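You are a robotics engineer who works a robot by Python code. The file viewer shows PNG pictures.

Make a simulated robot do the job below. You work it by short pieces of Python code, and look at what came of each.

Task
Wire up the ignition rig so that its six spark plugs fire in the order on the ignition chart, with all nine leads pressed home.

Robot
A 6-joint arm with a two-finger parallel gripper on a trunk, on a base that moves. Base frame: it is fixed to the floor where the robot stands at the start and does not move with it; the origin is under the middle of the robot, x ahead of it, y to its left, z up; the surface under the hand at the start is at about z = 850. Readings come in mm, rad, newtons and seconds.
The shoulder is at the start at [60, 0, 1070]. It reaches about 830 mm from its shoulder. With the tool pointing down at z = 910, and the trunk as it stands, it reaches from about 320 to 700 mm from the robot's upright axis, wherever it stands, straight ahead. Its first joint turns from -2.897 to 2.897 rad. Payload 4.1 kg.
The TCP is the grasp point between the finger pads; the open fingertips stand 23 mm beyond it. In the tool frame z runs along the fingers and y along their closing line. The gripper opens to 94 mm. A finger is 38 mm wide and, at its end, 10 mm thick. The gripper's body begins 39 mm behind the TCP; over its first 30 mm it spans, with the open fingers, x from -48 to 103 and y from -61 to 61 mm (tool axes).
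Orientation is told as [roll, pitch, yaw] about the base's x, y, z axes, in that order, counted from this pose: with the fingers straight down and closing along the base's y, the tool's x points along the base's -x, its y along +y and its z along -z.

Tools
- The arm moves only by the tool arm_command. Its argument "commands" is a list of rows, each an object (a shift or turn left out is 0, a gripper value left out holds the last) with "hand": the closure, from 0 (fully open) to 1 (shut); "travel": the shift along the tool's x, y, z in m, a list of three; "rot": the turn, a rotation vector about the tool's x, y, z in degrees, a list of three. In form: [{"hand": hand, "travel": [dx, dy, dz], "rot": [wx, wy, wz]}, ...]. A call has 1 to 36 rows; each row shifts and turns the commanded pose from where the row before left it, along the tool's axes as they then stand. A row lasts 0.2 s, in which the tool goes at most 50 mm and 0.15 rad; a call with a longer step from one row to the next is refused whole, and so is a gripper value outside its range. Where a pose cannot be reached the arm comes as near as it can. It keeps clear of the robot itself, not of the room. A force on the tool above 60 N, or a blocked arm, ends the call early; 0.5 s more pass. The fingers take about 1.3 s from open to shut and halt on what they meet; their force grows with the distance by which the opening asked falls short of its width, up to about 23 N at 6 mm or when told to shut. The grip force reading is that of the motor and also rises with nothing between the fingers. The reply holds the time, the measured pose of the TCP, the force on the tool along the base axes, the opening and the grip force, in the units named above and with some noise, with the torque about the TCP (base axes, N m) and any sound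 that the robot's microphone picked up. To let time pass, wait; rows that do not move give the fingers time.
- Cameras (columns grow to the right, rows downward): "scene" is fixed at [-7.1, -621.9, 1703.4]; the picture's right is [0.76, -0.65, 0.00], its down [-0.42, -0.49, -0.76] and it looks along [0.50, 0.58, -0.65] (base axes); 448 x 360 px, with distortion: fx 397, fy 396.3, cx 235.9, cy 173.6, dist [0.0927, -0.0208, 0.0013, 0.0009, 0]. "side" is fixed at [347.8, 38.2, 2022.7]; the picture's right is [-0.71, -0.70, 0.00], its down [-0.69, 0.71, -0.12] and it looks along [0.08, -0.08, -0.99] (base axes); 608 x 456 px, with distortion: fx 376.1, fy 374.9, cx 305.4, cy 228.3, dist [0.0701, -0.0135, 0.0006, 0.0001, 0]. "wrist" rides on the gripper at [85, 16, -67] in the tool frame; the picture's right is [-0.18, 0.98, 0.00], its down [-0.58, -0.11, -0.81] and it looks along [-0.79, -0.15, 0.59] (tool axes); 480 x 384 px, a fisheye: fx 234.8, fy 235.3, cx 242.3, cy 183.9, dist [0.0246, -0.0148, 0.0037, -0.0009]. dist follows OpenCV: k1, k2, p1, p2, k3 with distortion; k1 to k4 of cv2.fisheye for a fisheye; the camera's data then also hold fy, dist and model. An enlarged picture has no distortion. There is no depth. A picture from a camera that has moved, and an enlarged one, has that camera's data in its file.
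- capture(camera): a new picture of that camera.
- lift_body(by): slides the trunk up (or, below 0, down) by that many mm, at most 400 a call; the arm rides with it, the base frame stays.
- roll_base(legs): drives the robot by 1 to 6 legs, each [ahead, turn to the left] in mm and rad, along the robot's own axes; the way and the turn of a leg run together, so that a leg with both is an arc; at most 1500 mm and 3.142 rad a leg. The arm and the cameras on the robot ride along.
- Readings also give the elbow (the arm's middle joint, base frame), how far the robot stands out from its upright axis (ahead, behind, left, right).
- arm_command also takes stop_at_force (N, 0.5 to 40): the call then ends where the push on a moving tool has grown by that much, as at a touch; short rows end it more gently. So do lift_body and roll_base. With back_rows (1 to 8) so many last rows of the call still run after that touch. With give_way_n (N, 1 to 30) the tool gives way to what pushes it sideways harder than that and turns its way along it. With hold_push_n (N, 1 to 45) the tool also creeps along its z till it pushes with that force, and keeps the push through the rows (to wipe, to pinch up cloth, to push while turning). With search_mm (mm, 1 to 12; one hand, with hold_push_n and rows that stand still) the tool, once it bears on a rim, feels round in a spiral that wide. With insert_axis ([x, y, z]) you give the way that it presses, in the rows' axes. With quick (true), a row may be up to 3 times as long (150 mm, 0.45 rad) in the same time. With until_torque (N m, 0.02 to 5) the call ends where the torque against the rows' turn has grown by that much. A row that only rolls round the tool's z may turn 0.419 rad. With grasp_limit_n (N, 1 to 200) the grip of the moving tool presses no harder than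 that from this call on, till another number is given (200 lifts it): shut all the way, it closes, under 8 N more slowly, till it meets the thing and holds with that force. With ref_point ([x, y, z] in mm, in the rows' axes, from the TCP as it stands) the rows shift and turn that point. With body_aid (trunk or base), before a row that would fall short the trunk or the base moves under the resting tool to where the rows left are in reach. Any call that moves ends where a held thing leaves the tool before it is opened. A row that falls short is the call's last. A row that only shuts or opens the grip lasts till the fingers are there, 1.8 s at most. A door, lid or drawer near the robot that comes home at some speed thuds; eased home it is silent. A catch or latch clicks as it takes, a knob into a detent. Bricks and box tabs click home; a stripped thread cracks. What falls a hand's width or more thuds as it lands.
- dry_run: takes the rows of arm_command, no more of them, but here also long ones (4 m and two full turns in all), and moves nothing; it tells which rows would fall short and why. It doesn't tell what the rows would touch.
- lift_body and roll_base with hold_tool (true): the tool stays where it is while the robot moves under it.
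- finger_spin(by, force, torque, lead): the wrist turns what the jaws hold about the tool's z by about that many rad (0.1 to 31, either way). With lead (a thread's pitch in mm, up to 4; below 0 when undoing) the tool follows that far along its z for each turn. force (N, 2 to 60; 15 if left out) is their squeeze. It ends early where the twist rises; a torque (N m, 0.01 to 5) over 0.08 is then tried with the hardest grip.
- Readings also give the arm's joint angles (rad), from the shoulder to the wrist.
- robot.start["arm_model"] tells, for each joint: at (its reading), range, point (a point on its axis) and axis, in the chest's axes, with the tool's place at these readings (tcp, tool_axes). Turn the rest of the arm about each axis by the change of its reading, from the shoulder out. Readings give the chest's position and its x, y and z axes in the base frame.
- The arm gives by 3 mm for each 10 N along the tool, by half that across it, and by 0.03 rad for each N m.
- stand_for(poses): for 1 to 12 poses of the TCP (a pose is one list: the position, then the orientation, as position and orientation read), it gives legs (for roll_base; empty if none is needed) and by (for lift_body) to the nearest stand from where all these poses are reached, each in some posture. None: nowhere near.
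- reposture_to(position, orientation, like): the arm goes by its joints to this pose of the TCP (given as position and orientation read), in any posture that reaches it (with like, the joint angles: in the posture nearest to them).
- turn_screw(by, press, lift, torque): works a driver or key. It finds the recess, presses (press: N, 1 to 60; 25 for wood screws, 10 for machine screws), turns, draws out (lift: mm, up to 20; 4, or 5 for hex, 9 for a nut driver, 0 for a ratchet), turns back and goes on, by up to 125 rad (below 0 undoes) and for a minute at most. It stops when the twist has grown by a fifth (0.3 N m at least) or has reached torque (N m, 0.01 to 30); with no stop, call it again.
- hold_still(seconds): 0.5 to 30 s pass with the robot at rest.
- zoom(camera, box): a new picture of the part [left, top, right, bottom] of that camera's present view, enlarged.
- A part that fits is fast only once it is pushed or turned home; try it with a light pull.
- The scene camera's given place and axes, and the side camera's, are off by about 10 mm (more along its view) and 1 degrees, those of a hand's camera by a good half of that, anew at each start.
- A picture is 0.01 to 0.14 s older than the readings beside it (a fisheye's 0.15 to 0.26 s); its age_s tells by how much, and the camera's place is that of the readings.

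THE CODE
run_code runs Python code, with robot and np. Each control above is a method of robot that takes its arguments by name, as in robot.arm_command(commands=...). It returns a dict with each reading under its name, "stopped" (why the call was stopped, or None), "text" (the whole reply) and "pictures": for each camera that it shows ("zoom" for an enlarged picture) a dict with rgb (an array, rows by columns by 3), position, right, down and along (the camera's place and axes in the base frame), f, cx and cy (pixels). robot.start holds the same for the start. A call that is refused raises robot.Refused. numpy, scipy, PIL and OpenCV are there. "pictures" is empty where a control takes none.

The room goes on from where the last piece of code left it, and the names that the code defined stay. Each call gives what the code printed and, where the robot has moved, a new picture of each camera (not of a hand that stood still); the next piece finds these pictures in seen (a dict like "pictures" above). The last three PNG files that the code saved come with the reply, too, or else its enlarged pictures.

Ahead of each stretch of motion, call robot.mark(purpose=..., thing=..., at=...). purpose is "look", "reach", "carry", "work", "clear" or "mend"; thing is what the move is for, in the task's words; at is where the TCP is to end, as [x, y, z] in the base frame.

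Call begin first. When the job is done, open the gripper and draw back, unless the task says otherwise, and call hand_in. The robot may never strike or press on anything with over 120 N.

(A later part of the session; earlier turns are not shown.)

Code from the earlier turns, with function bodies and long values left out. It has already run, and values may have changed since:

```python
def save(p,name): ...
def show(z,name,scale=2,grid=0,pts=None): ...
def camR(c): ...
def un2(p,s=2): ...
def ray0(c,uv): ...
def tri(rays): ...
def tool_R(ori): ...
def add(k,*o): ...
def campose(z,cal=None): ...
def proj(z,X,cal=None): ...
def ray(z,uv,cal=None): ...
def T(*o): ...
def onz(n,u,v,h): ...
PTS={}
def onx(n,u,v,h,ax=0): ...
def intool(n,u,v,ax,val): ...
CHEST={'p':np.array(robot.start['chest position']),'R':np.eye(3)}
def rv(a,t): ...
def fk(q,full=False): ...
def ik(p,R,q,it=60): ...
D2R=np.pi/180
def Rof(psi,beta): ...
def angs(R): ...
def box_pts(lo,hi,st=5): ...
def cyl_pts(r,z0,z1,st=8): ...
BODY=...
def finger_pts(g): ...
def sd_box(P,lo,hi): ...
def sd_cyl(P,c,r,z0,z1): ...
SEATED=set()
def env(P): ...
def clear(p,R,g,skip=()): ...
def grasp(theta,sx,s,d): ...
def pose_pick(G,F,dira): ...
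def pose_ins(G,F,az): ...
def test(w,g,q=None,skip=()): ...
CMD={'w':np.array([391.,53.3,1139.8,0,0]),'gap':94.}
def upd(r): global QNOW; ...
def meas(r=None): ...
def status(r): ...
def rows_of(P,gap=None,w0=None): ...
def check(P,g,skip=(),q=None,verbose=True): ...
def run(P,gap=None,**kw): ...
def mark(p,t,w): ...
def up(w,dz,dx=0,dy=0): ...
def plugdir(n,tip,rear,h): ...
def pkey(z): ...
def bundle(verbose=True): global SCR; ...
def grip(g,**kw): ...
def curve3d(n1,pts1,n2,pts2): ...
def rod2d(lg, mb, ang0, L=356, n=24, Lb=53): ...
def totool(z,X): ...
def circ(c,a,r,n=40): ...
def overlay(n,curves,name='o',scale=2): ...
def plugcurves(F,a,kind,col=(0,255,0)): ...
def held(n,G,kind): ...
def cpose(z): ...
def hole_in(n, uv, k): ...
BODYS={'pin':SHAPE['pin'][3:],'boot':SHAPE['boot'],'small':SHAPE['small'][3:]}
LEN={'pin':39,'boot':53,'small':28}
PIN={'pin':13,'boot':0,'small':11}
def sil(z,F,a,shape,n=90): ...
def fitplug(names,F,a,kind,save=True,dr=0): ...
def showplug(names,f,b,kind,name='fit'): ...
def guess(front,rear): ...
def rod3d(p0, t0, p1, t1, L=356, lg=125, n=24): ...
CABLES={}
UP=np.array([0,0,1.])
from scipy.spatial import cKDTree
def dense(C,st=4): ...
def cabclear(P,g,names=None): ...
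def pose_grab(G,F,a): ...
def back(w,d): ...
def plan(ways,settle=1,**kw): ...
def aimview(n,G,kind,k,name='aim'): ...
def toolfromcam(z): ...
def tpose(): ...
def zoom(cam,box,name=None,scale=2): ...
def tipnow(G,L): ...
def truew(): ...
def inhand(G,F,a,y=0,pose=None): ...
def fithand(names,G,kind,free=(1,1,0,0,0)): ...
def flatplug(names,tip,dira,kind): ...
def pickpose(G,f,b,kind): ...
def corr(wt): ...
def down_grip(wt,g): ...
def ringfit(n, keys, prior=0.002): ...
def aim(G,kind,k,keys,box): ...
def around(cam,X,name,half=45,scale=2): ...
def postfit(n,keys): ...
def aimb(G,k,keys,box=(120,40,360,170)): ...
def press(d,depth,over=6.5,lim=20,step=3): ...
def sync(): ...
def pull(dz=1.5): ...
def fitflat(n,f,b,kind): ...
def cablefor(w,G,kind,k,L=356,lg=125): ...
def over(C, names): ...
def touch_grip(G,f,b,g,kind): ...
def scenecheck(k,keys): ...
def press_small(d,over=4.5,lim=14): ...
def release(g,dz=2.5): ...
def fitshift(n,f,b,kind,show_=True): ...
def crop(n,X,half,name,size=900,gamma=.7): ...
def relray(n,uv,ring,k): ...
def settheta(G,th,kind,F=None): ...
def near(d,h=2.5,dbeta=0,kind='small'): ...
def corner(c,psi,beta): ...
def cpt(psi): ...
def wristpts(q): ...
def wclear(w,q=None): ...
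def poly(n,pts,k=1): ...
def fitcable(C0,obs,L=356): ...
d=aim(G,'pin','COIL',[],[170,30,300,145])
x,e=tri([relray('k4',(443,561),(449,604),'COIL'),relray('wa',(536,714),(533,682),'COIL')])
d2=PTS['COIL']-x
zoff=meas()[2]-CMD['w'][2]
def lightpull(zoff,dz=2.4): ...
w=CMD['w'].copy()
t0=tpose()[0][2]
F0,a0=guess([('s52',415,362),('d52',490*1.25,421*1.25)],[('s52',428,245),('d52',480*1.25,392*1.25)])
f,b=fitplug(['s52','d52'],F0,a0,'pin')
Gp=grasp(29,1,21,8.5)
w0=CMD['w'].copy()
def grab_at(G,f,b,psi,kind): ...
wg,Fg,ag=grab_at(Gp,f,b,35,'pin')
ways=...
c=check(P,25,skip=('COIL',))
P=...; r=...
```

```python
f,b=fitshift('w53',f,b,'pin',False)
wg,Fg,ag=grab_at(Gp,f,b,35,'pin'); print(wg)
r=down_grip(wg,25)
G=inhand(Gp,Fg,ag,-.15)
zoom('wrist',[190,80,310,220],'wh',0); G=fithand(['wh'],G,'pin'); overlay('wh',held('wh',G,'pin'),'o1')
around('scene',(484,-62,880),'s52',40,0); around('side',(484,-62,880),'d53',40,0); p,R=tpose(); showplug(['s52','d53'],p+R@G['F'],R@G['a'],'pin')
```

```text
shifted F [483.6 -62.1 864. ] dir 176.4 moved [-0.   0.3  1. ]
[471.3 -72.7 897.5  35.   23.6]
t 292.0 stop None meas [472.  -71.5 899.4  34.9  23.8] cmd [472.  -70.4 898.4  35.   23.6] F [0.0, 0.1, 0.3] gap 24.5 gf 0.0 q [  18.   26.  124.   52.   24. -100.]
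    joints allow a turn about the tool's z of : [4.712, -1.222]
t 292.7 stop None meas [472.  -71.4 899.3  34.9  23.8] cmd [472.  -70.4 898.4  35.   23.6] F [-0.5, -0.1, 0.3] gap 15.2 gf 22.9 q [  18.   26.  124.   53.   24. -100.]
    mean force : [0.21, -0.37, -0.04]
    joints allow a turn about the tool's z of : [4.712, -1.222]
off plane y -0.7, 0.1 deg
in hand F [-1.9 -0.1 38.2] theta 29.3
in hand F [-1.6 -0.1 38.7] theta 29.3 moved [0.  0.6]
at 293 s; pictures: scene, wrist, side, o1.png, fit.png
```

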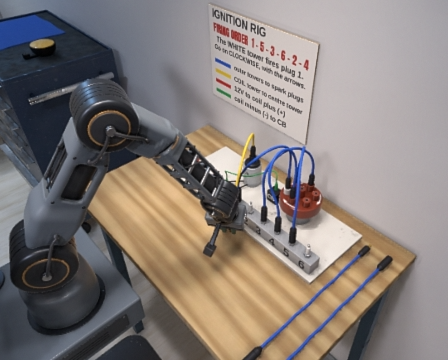

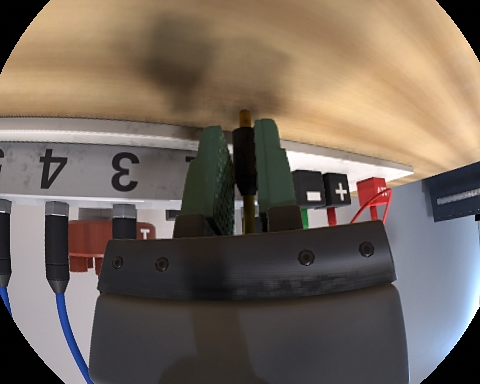

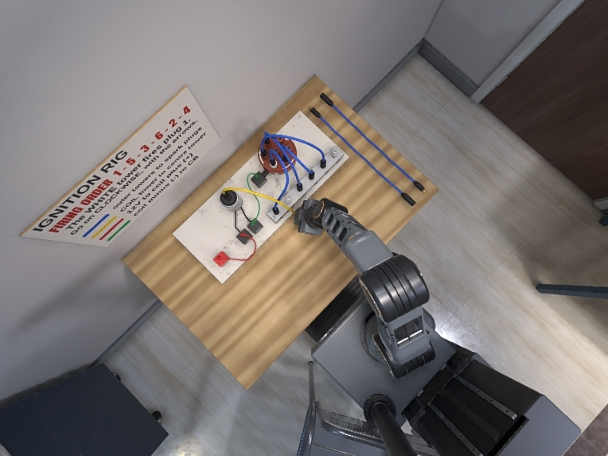

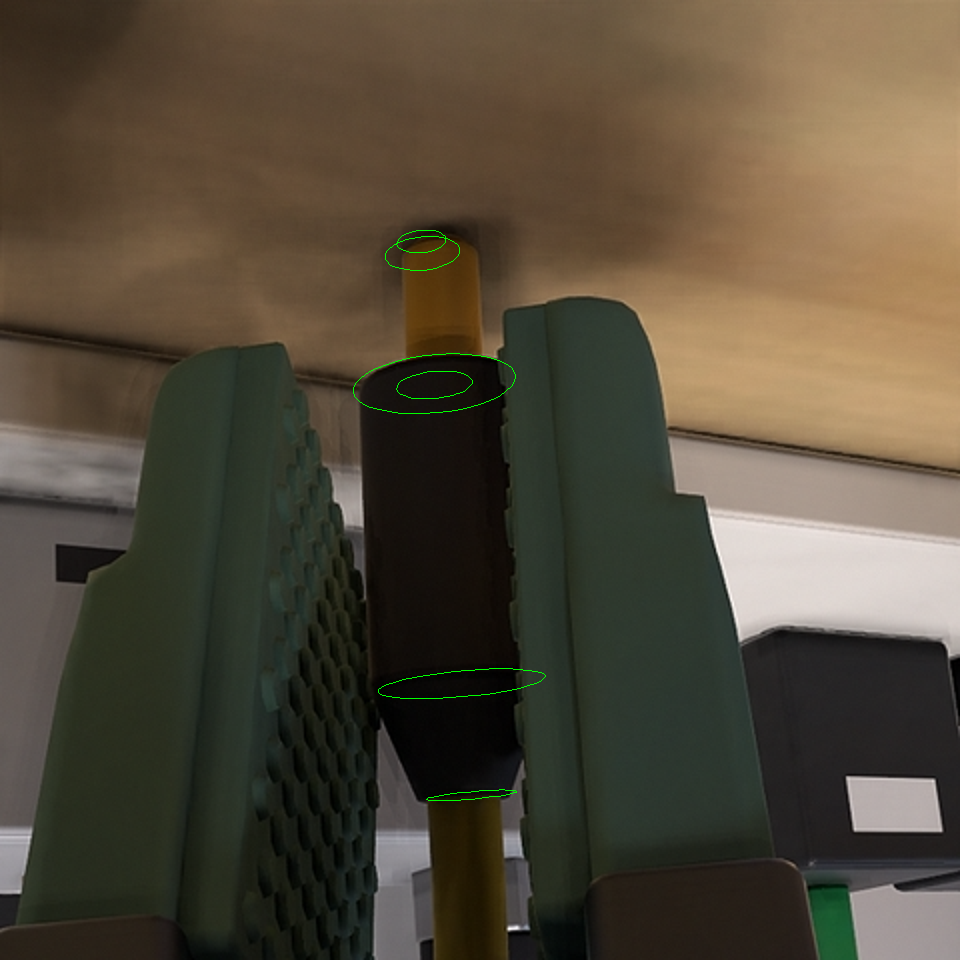

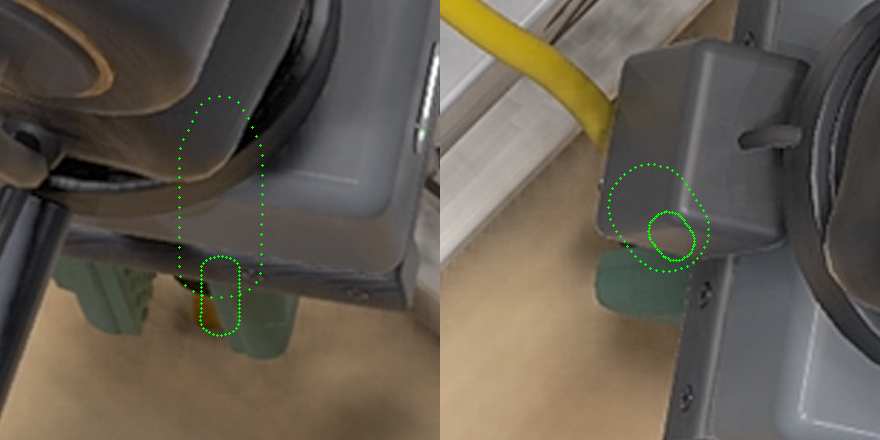

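```python
zoom('scene',[0,160,250,360],'s55',2); zoom('side',[270,230,570,456],'d55',1.6)
print(robot.start['text'][:1200])
```

```text
t: 0.0
position: [390.2, 52.4, 1139.5]
orientation: [0.0, 0.0, 0.001]
wrist_force: [0.6, -0.2, -0.4]
moment: [0.03, 0.0, 0.01]
finger_gap: 93.9
gripper_force: 0.1
joint angles: [-0.161, -0.106, 0.0, 1.983, 0.0, 1.265, 0.161]
elbow: [61.4, -0.2, 1383.1]
trunk travel left (down, up): [-500.0, 90.0]
robot x, y, heading: [-0.3, 0.6, -0.001]
stands out: [439.0, 255.0, 273.0, 268.0]
chest position: [-0.1, -0.1, 1069.3]
chest axes: [[1.0, 0.0, 0.0], [0.0, 1.0, -0.0001], [0.0, 0.0001, 1.0]]
at 293 s; pictures: s55.png, d55.png
```

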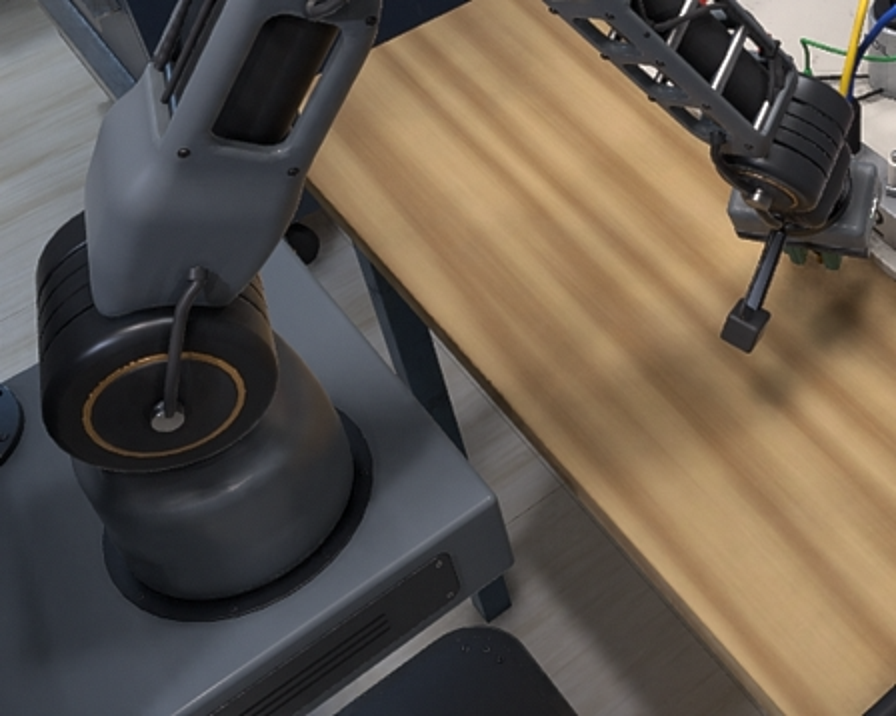

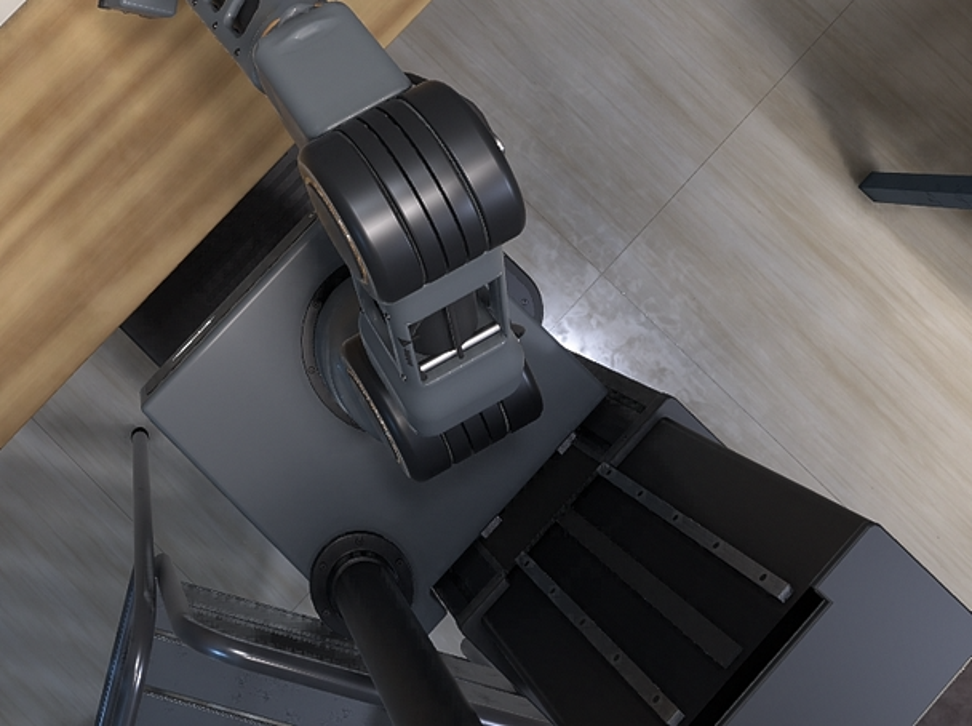

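```python
keep=dict(CHEST); 
def withchest(dx,dz): CHEST['p']=np.array([dx,0,1070.+dz])
Gb=grasp(33,1,27,10)
for dx,dz in [(45,0),(60,85),(80,85)]:
    withchest(dx,dz); print('dx,dz',dx,dz)
    for k,azs in [('M',(255,265,275)),('D',(270,280,290)),('C',(265,275,285))]:
        for az in azs:
            w=pose_ins(G,PTS[k],az); wa=back(w,110); wa[4]=20
            t=test(w,22,np.radians([25,55,50,30,70,-110]),skip=(k,)); t2=test(wa,22,np.radians(t[0]))
            print('  ',k,az,t[0],t[1],t[2][:2],'| approach',t2[0][2],t2[1])
    for k,az in [('P2',195),('P6',205),('P6',250)]:
        w=pose_ins(Gb,PTS[k]-UP*30.5,az); print('  ',k,az,test(w,25,np.radians([20,20,120,50,25,-90]),skip=(k,)))
CHEST.update(keep)
```

```text
dx,dz 45 0
   M 255 [26, 49, 63, 30, 76, -110] 0.0 [(8.0, 'finger', 'E'), (8.7, 'finger', 'B')] | approach 48 0.0
   M 265 [26, 54, 55, 27, 83, -117] 0.0 [(9.2, 'finger', 'E'), (9.7, 'finger', 'B')] | approach 33 0.0
   M 275 [25, 59, 46, 25, 91, -123] 0.0 [(9.2, 'finger', 'E'), (9.6, 'finger', 'B')] | approach 12 0.082
   D 270 [29, 56, 52, 25, 87, -123] 0.0 [(15.2, 'finger', 'C'), (18.1, 'finger', 'E')] | approach 22 0.0
   D 280 [28, 61, 43, 23, 95, -130] 0.0 [(12.3, 'finger', 'C'), (18.9, 'finger', 'M')] | approach 9 0.103
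   D 290 [27, 67, 31, 20, 103, -136] 0.0 [(8.8, 'finger', 'C'), (17.2, 'finger', 'M')] | approach -3 0.161
   C 265 [28, 65, 36, 27, 92, -115] 0.0 [(13.7, 'finger', 'D'), (19.6, 'finger', 'B')] | approach 2 0.102
   C 275 [27, 69, 27, 25, 99, -121] 0.019 [(16.3, 'finger', 'B'), (16.4, 'finger', 'D')] | approach 27 0.197
   C 285 [26, 74, 19, 22, 106, -128] 0.109 [(11.8, 'wrist', 'wall'), (13.0, 'finger', 'B')] | approach 19 0.301
   P2 195 ([19, 18, 129, 76, 18, -105], np.float64(0.0), [(13.6, 'finger', 'P3'), (13.8, 'finger', 'rail'), (17.6, 'finger', 'P1'), (19.2, 'body', 'P3')])
   P6 205 ([45, 34, 102, 49, 43, -106], np.float64(0.0), [(13.7, 'finger', 'rail'), (17.2, 'finger', 'P5'), (38.8, 'body', 'P5'), (54.6, 'finger', 'board')])
   P6 250 ([44, 48, 76, 31, 73, -128], np.float64(0.0), [(13.7, 'finger', 'rail'), (28.9, 'finger', 'P5'), (54.6, 'finger', 'board'), (60.6, 'body', 'P5')])
dx,dz 60 85
   M 255 [27, 54, 70, 32, 66, -117] 0.0 [(8.0, 'finger', 'E'), (8.7, 'finger', 'B')] | approach 64 0.0
   M 265 [26, 57, 63, 28, 73, -123] 0.0 [(9.2, 'finger', 'E'), (9.7, 'finger', 'B')] | approach 54 0.0
   M 275 [25, 61, 56, 25, 80, -129] 0.0 [(9.2, 'finger', 'E'), (9.6, 'finger', 'B')] | approach 43 0.0
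   D 270 [30, 60, 60, 26, 77, -129] 0.0 [(15.2, 'finger', 'C'), (18.1, 'finger', 'E')] | approach 50 0.0
   D 280 [29, 63, 53, 23, 83, -135] 0.0 [(12.3, 'finger', 'C'), (18.9, 'finger', 'M')] | approach 37 0.0
   D 290 [27, 67, 45, 19, 90, -141] 0.0 [(8.8, 'finger', 'C'), (17.2, 'finger', 'M')] | approach 10 0.012
   C 265 [28, 66, 48, 27, 80, -121] 0.0 [(13.7, 'finger', 'D'), (19.6, 'finger', 'B')] | approach 34 0.0
   C 275 [27, 72, 37, 24, 88, -127] 0.0 [(16.3, 'finger', 'B'), (16.4, 'finger', 'D')] | approach 9 0.064
   C 285 [26, 85, 12, 22, 103, -130] 0.01 [(11.8, 'wrist', 'wall'), (13.0, 'finger', 'B')] | approach 12 0.162
   P2 195 ([19, 31, 131, 120, 21, -151], np.float64(0.0), [(13.6, 'finger', 'P3'), (13.8, 'finger', 'rail'), (17.6, 'finger', 'P1'), (19.2, 'body', 'P3')])
   P6 205 ([46, 44, 103, 59, 37, -121], np.float64(0.0), [(13.7, 'finger', 'rail'), (17.2, 'finger', 'P5'), (38.8, 'body', 'P5'), (54.6, 'finger', 'board')])
   P6 250 ([45, 55, 79, 33, 65, -135], np.float64(0.0), [(13.7, 'finger', 'rail'), (28.9, 'finger', 'P5'), (54.6, 'finger', 'board'), (60.6, 'body', 'P5')])
dx,dz 80 85
   M 255 [28, 50, 76, 32, 64, -120] 0.0 [(8.0, 'finger', 'E'), (8.7, 'finger', 'B')] | approach 71 0.0
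   M 265 [27, 54, 70, 29, 70, -125] 0.0 [(9.2, 'finger', 'E'), (9.7, 'finger', 'B')] | approach 62 0.0
   M 275 [26, 57, 64, 25, 77, -131] 0.0 [(9.2, 'finger', 'E'), (9.6, 'finger', 'B')] | approach 53 0.0
   D 270 [30, 56, 67, 26, 74, -132] 0.0 [(15.2, 'finger', 'C'), (18.1, 'finger', 'E')] | approach 58 0.0
   D 280 [29, 59, 61, 23, 80, -137] 0.0 [(12.3, 'finger', 'C'), (18.9, 'finger', 'M')] | approach 49 0.0
   D 290 [28, 62, 55, 19, 86, -144] 0.0 [(8.8, 'finger', 'C'), (17.2, 'finger', 'M')] | approach 38 0.0
   C 265 [29, 61, 57, 27, 76, -124] 0.0 [(13.7, 'finger', 'D'), (19.6, 'finger', 'B')] | approach 47 0.0
   C 275 [28, 66, 49, 24, 83, -130] 0.0 [(16.3, 'finger', 'B'), (16.4, 'finger', 'D')] | approach 31 0.0
   C 285 [27, 71, 39, 21, 91, -136] 0.0 [(11.8, 'wrist', 'wall'), (13.0, 'finger', 'B')] | approach 9 0.068
   P2 195 ([21, 30, 135, 123, 22, -156], np.float64(0.0), [(13.6, 'finger', 'P3'), (13.8, 'finger', 'rail'), (17.6, 'finger', 'P1'), (19.2, 'body', 'P3')])
   P6 205 ([48, 42, 107, 60, 37, -124], np.float64(0.0), [(13.7, 'finger', 'rail'), (17.2, 'finger', 'P5'), (38.8, 'body', 'P5'), (54.6, 'finger', 'board')])
   P6 250 ([47, 53, 83, 33, 64, -137], np.float64(0.0), [(13.7, 'finger', 'rail'), (28.9, 'finger', 'P5'), (54.6, 'finger', 'board'), (60.6, 'body', 'P5')])
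at 293 s; pictures: none, as the robot has not moved
```

```python
sync(); w0=up(CMD['w'],85)
keep=dict(CHEST); CHEST['p']=CHEST['p']+[0,0,85]
top=np.array([485,-88,1190,50,12])
P=plan([np.array([470,-76,1090,41,18]),top],w0=w0,settle=0); c=check(P,15); cabclear(P,15,['W','B','E'])
CHEST.update(keep)
cabclear([up(CMD['w'],z) for z in (20,50,85)]+[up(top,0,dx) for dx in (20,45,70)],15,['W','B','E','A'])
print([round(cKDTree(np.vstack([dense(CABLES[k]) for k in 'WABE'])).query(x[:3]+Rof(*x[3:])@(G['F']+14*G['a']))[0]) for x in list(P)+[up(top,0,dx) for dx in (20,45,70)]])
mark('carry','yellow lead, plug to the centre tower',pose_ins(G,PTS['M'],262))
r=robot.lift_body(by=85); upd(r); print(r['text']); CMD['w']=up(CMD['w'],85); sync()
P=plan([np.array([470,-76,1090,41,18]),top],settle=0); r=run(P)
zoom('wrist',[190,80,310,220],'wh',0); G=fithand(['wh'],G,'pin'); overlay('wh',held('wh',G,'pin'),'o1')
around('scene',(560,-60,1100),'s50',170,2); around('side',(540,-40,1130),'d50',150,1.6)
```

```text
rows 8 ikerr 0.000 limit margin [146.  94.  24. 117.  51.  77.] max dq 9 min|q6| 25 qend [ 16.  10. 101.  12.  64. -71.] clear [(50.5, 'finger', 'P1', 0), (61.2, 'finger', 'P1', 1), (86.6, 'finger', 'P1', 2)]
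E [44, 43, 42, 49, 66, 72, 76, 80]
B [31, 33, 44, 63, 71, 83, 93, 99]
W [35, 37, 32, 34, 43, 57, 70, 77]
E [56, 49, 45, 68, 56, 48]
B [35, 35, 32, 87, 73, 63]
A [113, 112, 111, 127, 112, 98]
W [53, 45, 37, 67, 56, 49]
[70, 69, 66, 62, 60, 63, 69, 73, 58, 44, 37]
t: 294.3
position: [471.3, -70.7, 982.8]
orientation: [-0.001, -0.416, 0.609]
wrist_force: [-0.2, -1.3, -0.2]
moment: [-0.02, -0.01, -0.01]
finger_gap: 15.2
gripper_force: 22.9
joint angles: [0.309, 0.461, 0.0, 2.159, 0.923, 0.412, -1.754]
elbow: [225.4, -50.3, 1419.4]
trunk travel left (down, up): [-584.0, 6.0]
robot x, y, heading: [-0.3, 0.6, -0.001]
stands out: [506.0, 255.0, 273.0, 268.0]
chest position: [-0.4, -0.2, 1155.0]
chest axes: [[1.0, 0.0, 0.0001], [0.0, 1.0, -0.0001], [-0.0001, 0.0001, 1.0]]
t 296.3 stop None meas [ 486.5  -89.8 1191.4   49.9   11.7] cmd [ 485.  -88. 1190.   50.   12.] F [-0.5, -0.3, -0.8] gap 15.2 gf 22.9 q [ 16.  11. 101.  12.  64. -71.]
    joints allow a turn about the tool's z of : [4.189, -1.745]
in hand F [-1.6 -0.2 38.6] theta 29.3 moved [-0.  -0.1]
at 296 s; pictures: scene, wrist, side, o1.png, s50.png, d50.png
```

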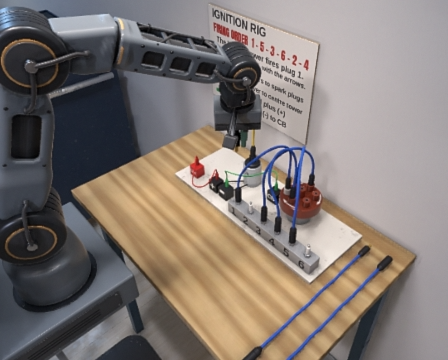

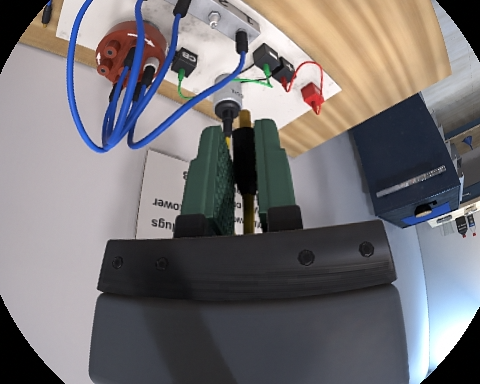

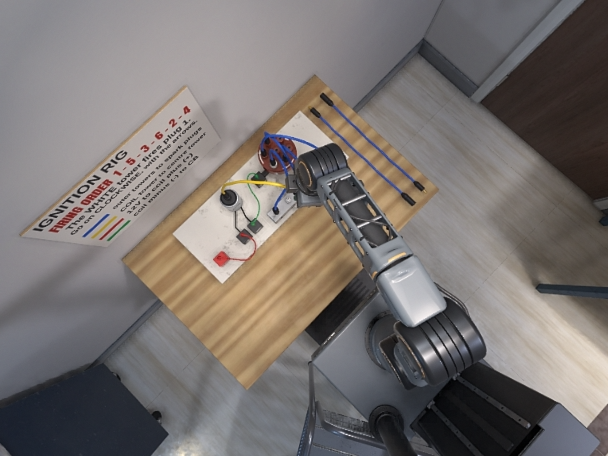

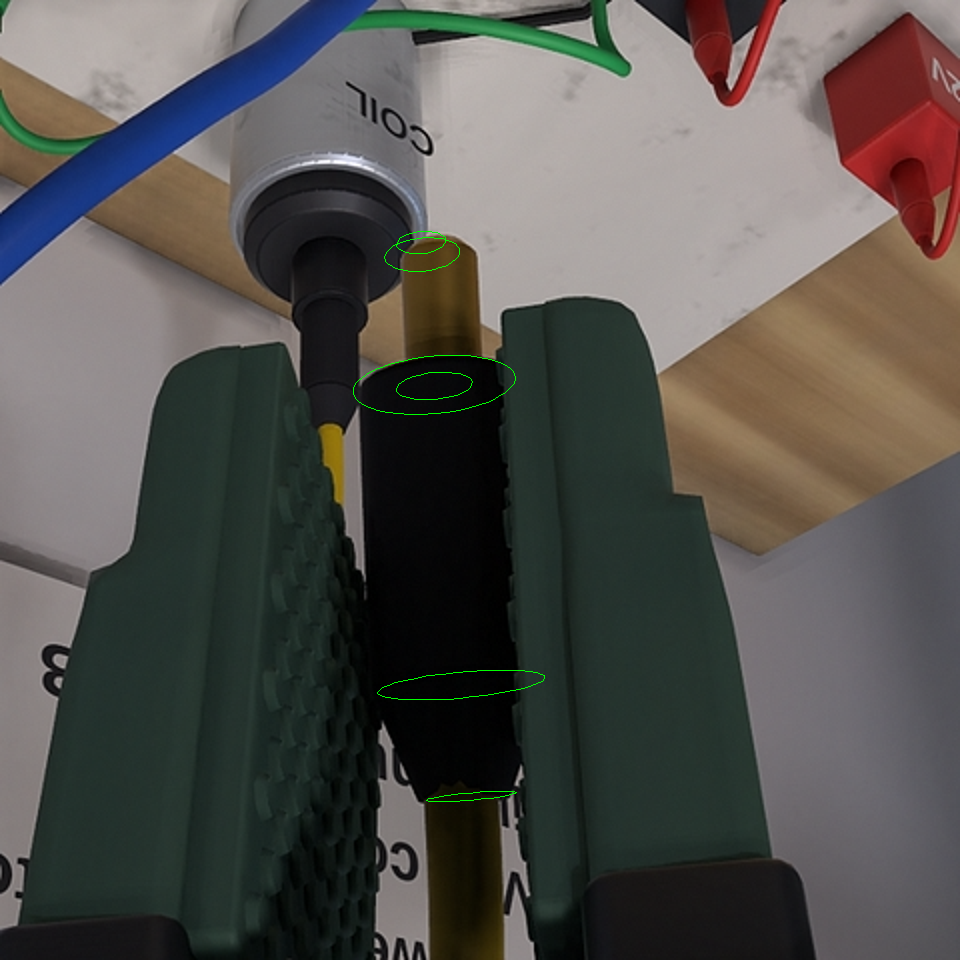

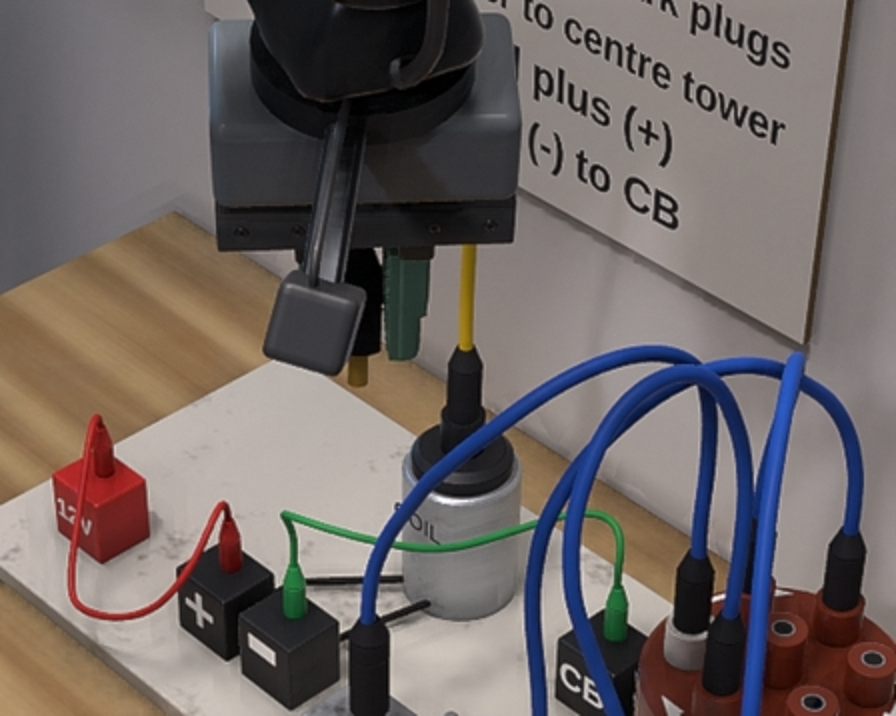

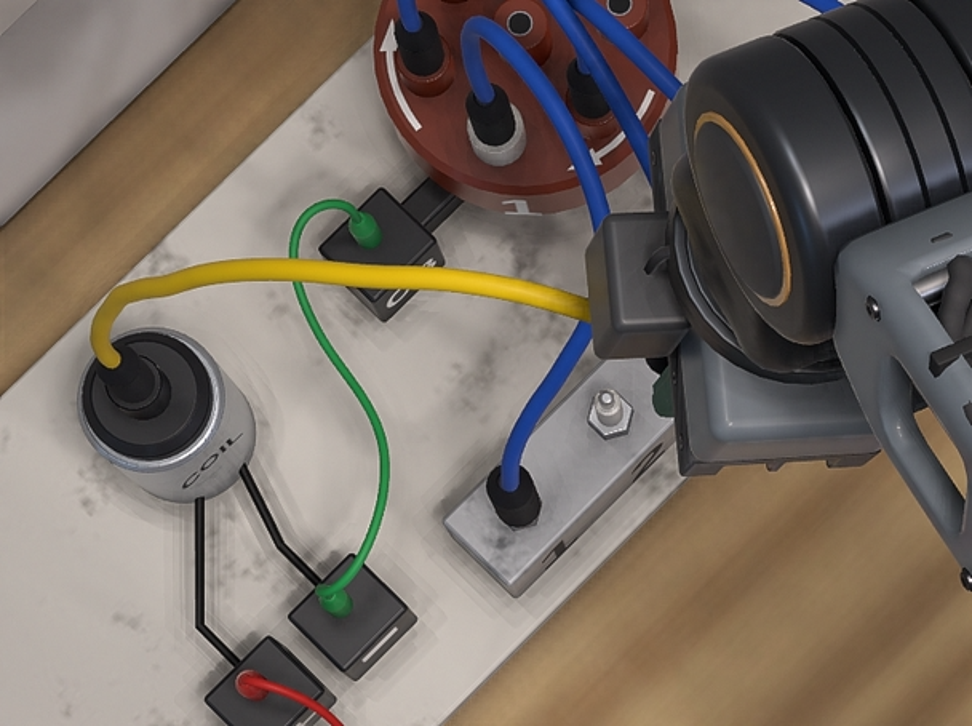

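```python
G=fithand(['wh'],G,'pin',free=(1,1,0,0,1)); print(G['a'])
print('chair foot',onz('d55',140*1.25,432*1.25,0),'chair seat corner',onz('d55',160*1.25,560*1.25,450))
for h in (100,200,300): print('base corner',h,onz('d55',120*1.25,328*1.25,h))
zoom('side',[280,300,400,400],'d56',1.6)
```

```text
in hand F [-1.7  0.6 38.5] theta 29.3 moved [-0.2 -0.1  1. ]
[0.5 0.  0.9]
chair foot [ 15.5 341.8   0. ] chair seat corner [-31.1 364.9 450. ]
base corner 100 [160.1 239.4 100. ]
base corner 200 [170.1 229.1 200. ]
base corner 300 [180.2 218.7 300. ]
at 296 s; pictures: d56.png
```

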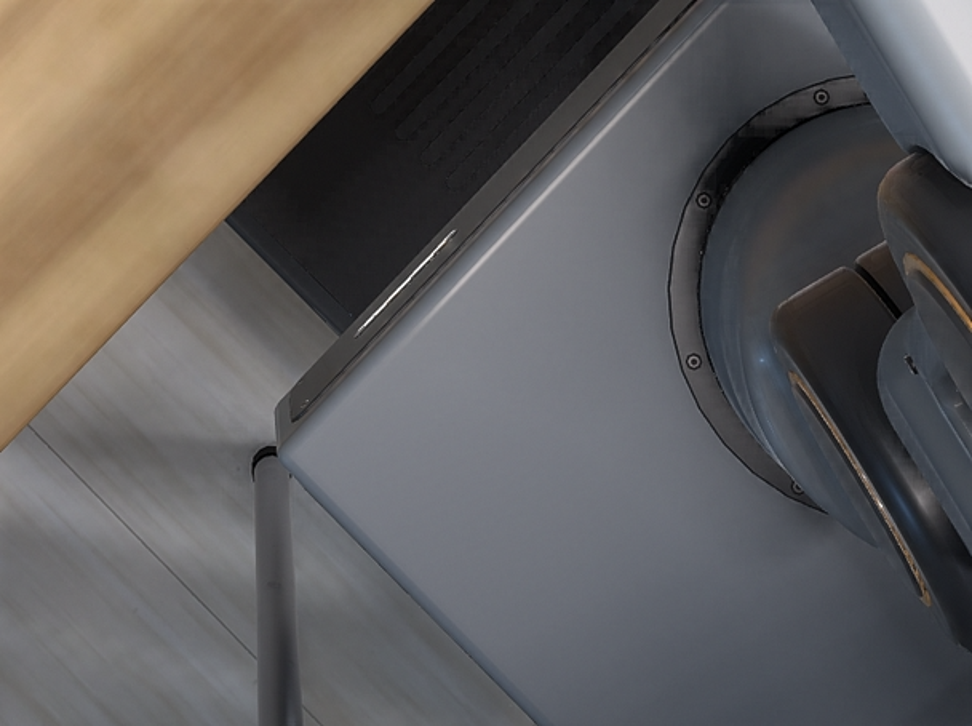

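```python
leg=onz('s55',492,618,0); print('table leg foot',leg)
if abs(leg[1])>300:
    r=robot.roll_base(legs=[[70,0]]); upd(r); print(r['text']); sync(); print(CMD['w'])
    z=robot.capture(camera='side')['pictures']['side']; print(z['position'],seen['side']['position'])
    zoom('wrist',[90,0,290,130],'w56',2)
```

```text
table leg foot [287.9 351.8   0. ]
t: 297.5
position: [559.8, -87.9, 1189.5]
orientation: [0.001, -0.205, 0.874]
wrist_force: [-0.2, 0.0, -1.1]
moment: [-0.05, 0.04, 0.02]
finger_gap: 15.2
gripper_force: 23.1
joint angles: [0.281, 0.187, 0.0, 1.765, 0.209, 1.115, -1.239]
elbow: [220.7, -25.0, 1454.7]
trunk travel left (down, up): [-585.0, 5.0]
robot x, y, heading: [75.4, 3.6, 0.003]
stands out: [535.0, 255.0, 273.0, 268.0]
chest position: [71.6, 1.0, 1154.2]
chest axes: [[1.0, 0.0021, -0.0004], [-0.0021, 1.0, 0.0], [0.0004, 0.0, 1.0]]
[ 558.3  -88.9 1189.2   50.    11.7]
[ 347.8   38.2 2022.7] [ 347.8   38.2 2022.7]
at 298 s; pictures: scene, wrist, side, w56.png
```

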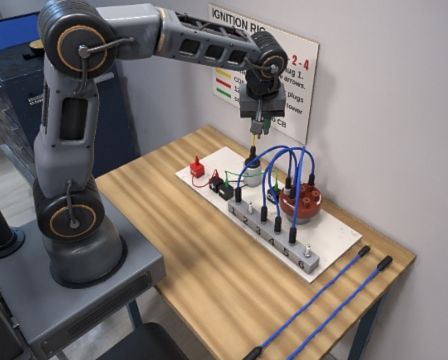

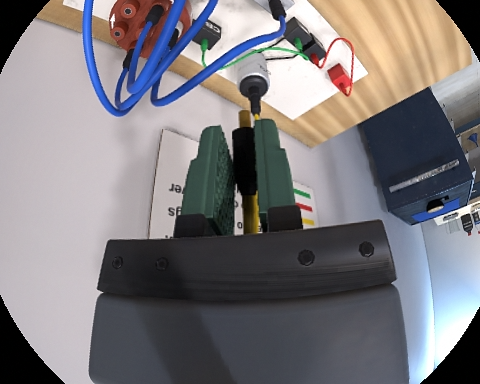

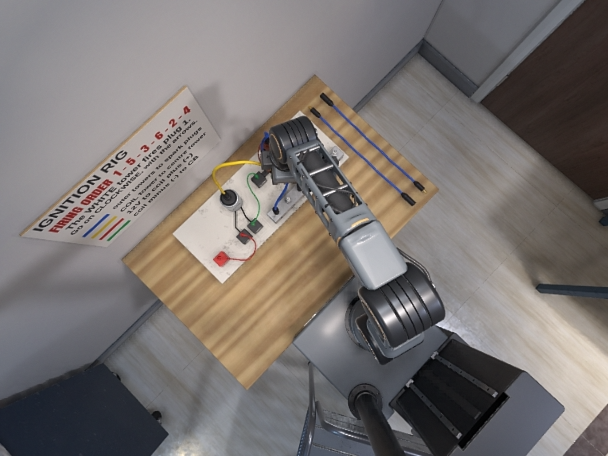

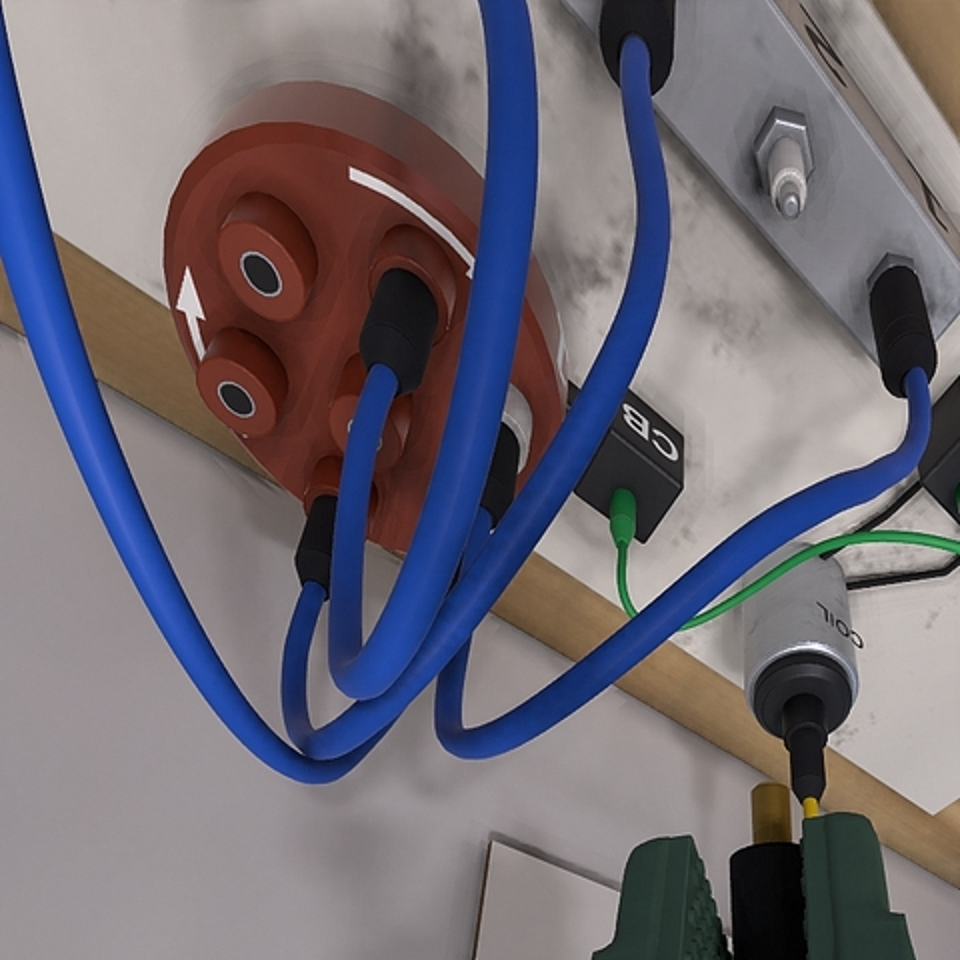

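```python
x=ringfit('w56',['C','D'])
def plugclear(P,G,kind,names):
    tr=cKDTree(np.vstack([dense(CABLES[k]) for k in names])); s=np.linspace(-LEN[kind],PIN[kind],12)
    print('plug',[int(tr.query(x[:3]+(G['F']+np.outer(s,G['a']))@Rof(*x[3:]).T)[0].min()-3.5-BODYS[kind][0][1]) for x in P])
wi=pose_ins(G,PTS['M']+UP*(14+8),264); print(wi)
ways=[np.array([620,-148,1188,66,12]),np.array([668,-198,1163,80,14]),np.array([672,-212,1110,84,22]),np.array([664,-192,1058,84,28]),up(wi,10,0,-2),wi]
P=plan(ways,vmax=32); c=check(P,15); cabclear(P,15,list('WABE')); plugclear(P,G,'pin','WABE'); print(P.round())
for x in P[2::2]:
    C=cablefor(x,G,'pin','COIL',L=352); print(x[:3].round(),'span',round(np.linalg.norm(C[0]-C[-1])),'len',round(np.linalg.norm(np.diff(C,axis=0),axis=1).sum()),'top',C[:,2].max().round(),over(C,['A','B']))
```

```text
ring shift [ 1.4 -0.6 -0.5] [1.4 1.6]
[ 657.7 -175.  1019.6   84.    29.3]
rows 13 ikerr 0.000 limit margin [136.  65.  48. 135.  30.  49.] max dq 10 min|q6| 65 qend [  27.   53.   68.   29.   73. -123.] clear [(14.1, 'finger', 'E', 11), (14.1, 'finger', 'E', 12), (19.6, 'finger', 'E', 10)]
E [42, 36, 34, 39, 51, 58, 52, 45, 30, 17, 9, 8, 8]
B [56, 49, 48, 49, 50, 49, 40, 34, 21, 9, 10, 8, 8]
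A [87, 71, 54, 50, 45, 43, 28, 28, 16, 0, -1, 0, 0]
W [47, 48, 51, 61, 70, 77, 72, 64, 47, 32, 23, 20, 20]
plug [21, 15, 15, 17, 18, 31, 36, 35, 22, 14, 20, 23, 23]
[[ 566.  -96. 1189.   52.   12.]
 [ 581. -110. 1189.   56.   12.]
 [ 604. -132. 1189.   62.   12.]
 [ 627. -155. 1187.   68.   12.]
 [ 649. -176. 1180.   74.   13.]
 [ 667. -196. 1165.   80.   14.]
 [ 671. -208. 1136.   83.   18.]
 [ 672. -212. 1105.   84.   23.]
 [ 668. -201. 1076.   84.   26.]
 [ 662. -187. 1048.   84.   29.]
 [ 658. -177. 1030.   84.   29.]
 [ 658. -175. 1020.   84.   29.]
 [ 658. -175. 1020.   84.   29.]]
[ 604. -132. 1189.] span 246 len 352 top 1226.0 {'A': (51, 86, [644.0, -156.0, 1102.0]), 'B': (26, 77, [612.0, -140.0, 1111.0])}
[ 649. -176. 1180.] span 264 len 352 top 1215.0 {'A': (1, 102, [659.0, -145.0, 1092.0]), 'B': (0, 106, [659.0, -146.0, 1089.0])}
[ 671. -208. 1136.] span 264 len 352 top 1183.0 {'A': (0, 181, [678.0, -122.0, 1002.0]), 'B': (0, 108, [678.0, -149.0, 1069.0])}
[ 668. -201. 1076.] span 233 len 352 top 1156.0 {'A': (0, 90, [674.0, -127.0, 1058.0]), 'B': (1, 62, [674.0, -148.0, 1074.0])}
[ 658. -177. 1030.] span 199 len 352 top 1142.0 {'A': (0, 10, [664.0, -141.0, 1086.0]), 'B': (0, 1, [664.0, -146.0, 1085.0])}
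[ 658. -175. 1020.] span 196 len 352 top 1138.0 {'A': (0, 0, [664.0, -141.0, 1086.0]), 'B': (0, -12, [664.0, -146.0, 1085.0])}
at 298 s; pictures: none, as the robot has not moved
```

```python
for az in (258,264,272,280):
    Pz=[pose_ins(G,PTS['M']+UP*h,az) for h in (30,22,10,0)]
    out={}
    for nm,B_ in list(BODY.items())+[('finger',finger_pts(15))]:
        tr=cKDTree(B_); out[nm]=[int(min(tr.query((dense(CABLES[k])-x[:3])@Rof(*x[3:]))[0].min() for k in 'ABE')-3.5) for x in Pz]
    print(az,out,test(Pz[-1],21,c['q'],skip=('M',)))
```

```text
258 {'body': [0, 0, -2, 0], 'block': [0, 0, 5, 9], 'flange': [26, 21, 15, 15], 'cam': [50, 51, 54, 57], 'wrist': [56, 50, 42, 36], 'finger': [7, 7, 8, 9]} ([27, 53, 72, 31, 67, -120], np.float64(0.0), [(8.7, 'finger', 'B'), (9.7, 'finger', 'E'), (10.4, 'finger', 'C'), (10.4, 'finger', 'D')])
264 {'body': [0, 0, 3, 7], 'block': [0, 2, 7, 7], 'flange': [30, 26, 21, 20], 'cam': [58, 60, 63, 66], 'wrist': [60, 55, 47, 42], 'finger': [8, 8, 9, 10]} ([27, 55, 68, 29, 71, -124], np.float64(0.0), [(9.4, 'finger', 'B'), (10.3, 'finger', 'E'), (10.4, 'finger', 'C'), (10.4, 'finger', 'D')])
272 {'body': [3, 7, 12, 12], 'block': [1, 5, 5, 5], 'flange': [36, 32, 27, 26], 'cam': [68, 70, 75, 78], 'wrist': [65, 61, 54, 49], 'finger': [8, 10, 11, 12]} ([26, 58, 62, 26, 76, -128], np.float64(0.0), [(9.5, 'finger', 'B'), (10.4, 'finger', 'C'), (10.4, 'finger', 'D'), (10.5, 'finger', 'E')])
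280 {'body': [11, 12, 9, 7], 'block': [3, 7, 3, 3], 'flange': [41, 37, 33, 31], 'cam': [77, 79, 84, 88], 'wrist': [70, 66, 60, 55], 'finger': [6, 8, 10, 11]} ([26, 61, 57, 24, 81, -133], np.float64(0.0), [(9.0, 'finger', 'B'), (10.0, 'finger', 'E'), (10.4, 'finger', 'C'), (10.4, 'finger', 'D')])
at 298 s; pictures: none, as the robot has not moved
```

```python
wi=pose_ins(G,PTS['M']+UP*(14+8),273); print(wi)
ways=[np.array([620,-148,1188,68,12]),np.array([666,-198,1163,84,13]),np.array([670,-212,1110,91,21]),np.array([665,-193,1058,93,28]),up(wi,10,0,-2),wi]
P=plan(ways,vmax=32); c=check(P,15); cabclear(P,15,list('AB')); plugclear(P,G,'pin','WABE'); print(P.round())
if c['ok']:
    r=run(P[:9])
    around('scene',(660,-110,1080),'s50',150,2); around('side',(660,-80,1100),'d50',150,1.6)
```

```text
[ 660.9 -175.  1019.6   93.    29.3]
rows 13 ikerr 0.000 limit margin [136.  62.  48. 138.  28.  44.] max dq 10 min|q6| 65 qend [  26.   56.   61.   26.   79. -128.] clear [(13.6, 'finger', 'B', 11), (13.6, 'finger', 'B', 12), (19.5, 'finger', 'B', 10)]
B [56, 49, 48, 49, 50, 48, 40, 36, 20, 10, 8, 7, 7]
A [87, 72, 55, 50, 45, 41, 27, 28, 21, 5, 2, 5, 5]
plug [21, 15, 15, 17, 17, 30, 34, 32, 22, 15, 20, 23, 23]
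[[ 566.  -96. 1189.   52.   12.]
 [ 581. -110. 1189.   56.   12.]
 [ 604. -132. 1189.   63.   12.]
 [ 626. -154. 1187.   70.   12.]
 [ 648. -176. 1180.   77.   12.]
 [ 665. -197. 1165.   83.   13.]
 [ 669. -208. 1136.   89.   17.]
 [ 670. -212. 1105.   91.   22.]
 [ 667. -202. 1076.   93.   26.]
 [ 663. -187. 1048.   93.   29.]
 [ 661. -177. 1030.   93.   29.]
 [ 661. -175. 1020.   93.   29.]
 [ 661. -175. 1020.   93.   29.]]
t 299.8 stop None meas [ 664.8 -197.9 1076.1   92.5   26.1] cmd [ 667.3 -201.6 1075.6   92.7   26.2] F [0.6, -0.6, -0.2] gap 15.1 gf 22.5 q [  27.   54.   55.   23.   85. -125.]
    joints allow a turn about the tool's z of : [5.061, -0.698]
at 300 s; pictures: scene, wrist, side, s50.png, d50.png
```

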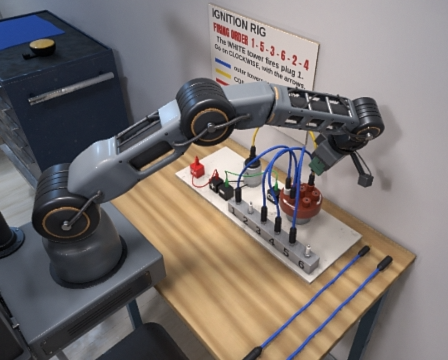

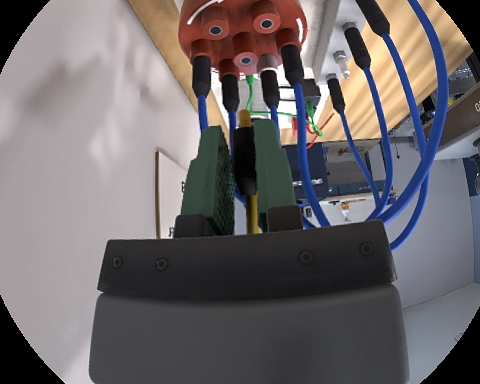

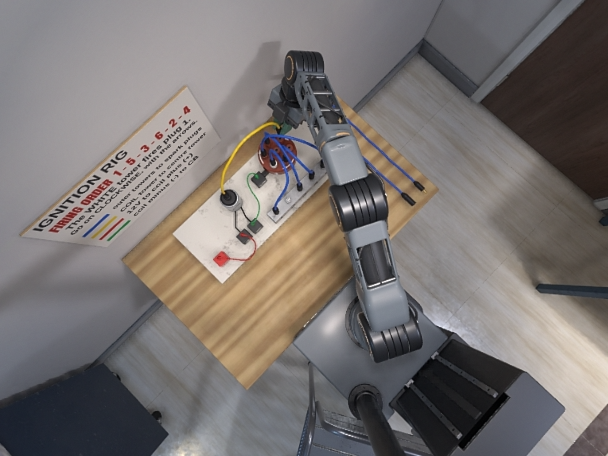

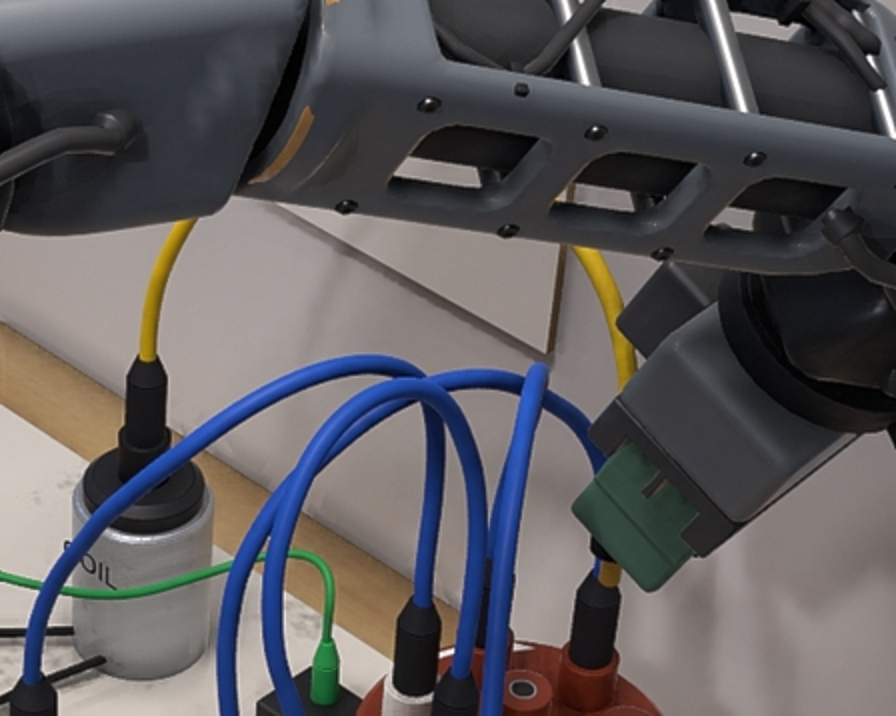

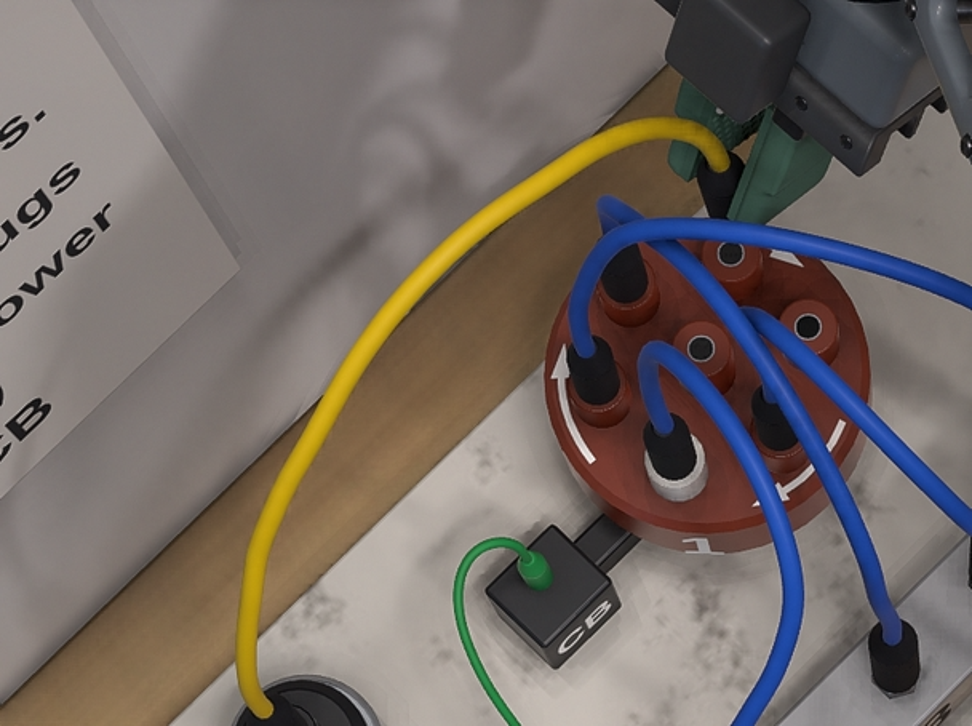

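```python
zoom('wrist',[190,80,310,220],'wh',0); p,R=tpose()
around('scene',tipnow(G,0),'s52',40,0); around('side',tipnow(G,0),'d53',40,0); showplug(['s52','d53','wh'],p+R@G['F'],R@G['a'],'pin')
r=run(plan([np.array([663,-187,1048,93,29]),up(wi,10,0,-2),wi],vmax=25))
d=aim(G,'pin','M',['C','D'],[170,30,300,145])
around('scene',PTS['M']+[0,0,10],'s46',30,0); crop('s46',PTS['M']+[0,0,12],28,'k4')
```

```text
t 301.3 stop None meas [ 660.3 -172.  1021.8   93.    29.5] cmd [ 660.9 -175.  1019.6   93.    29.3] F [0.3, 0.2, -0.3] gap 15.1 gf 23.3 q [  26.   56.   63.   26.   78. -128.]
    joints allow a turn about the tool's z of : [5.236, -0.698]
ring shift [ 0.4  0.9 -0.7] [1.3 1.9 1.7]
offset [ 2.6 -2.2 -9. ] tilt [-2.7  0. ]
at 301 s; pictures: scene, wrist, side, fit.png, aim.png, k4.png
```

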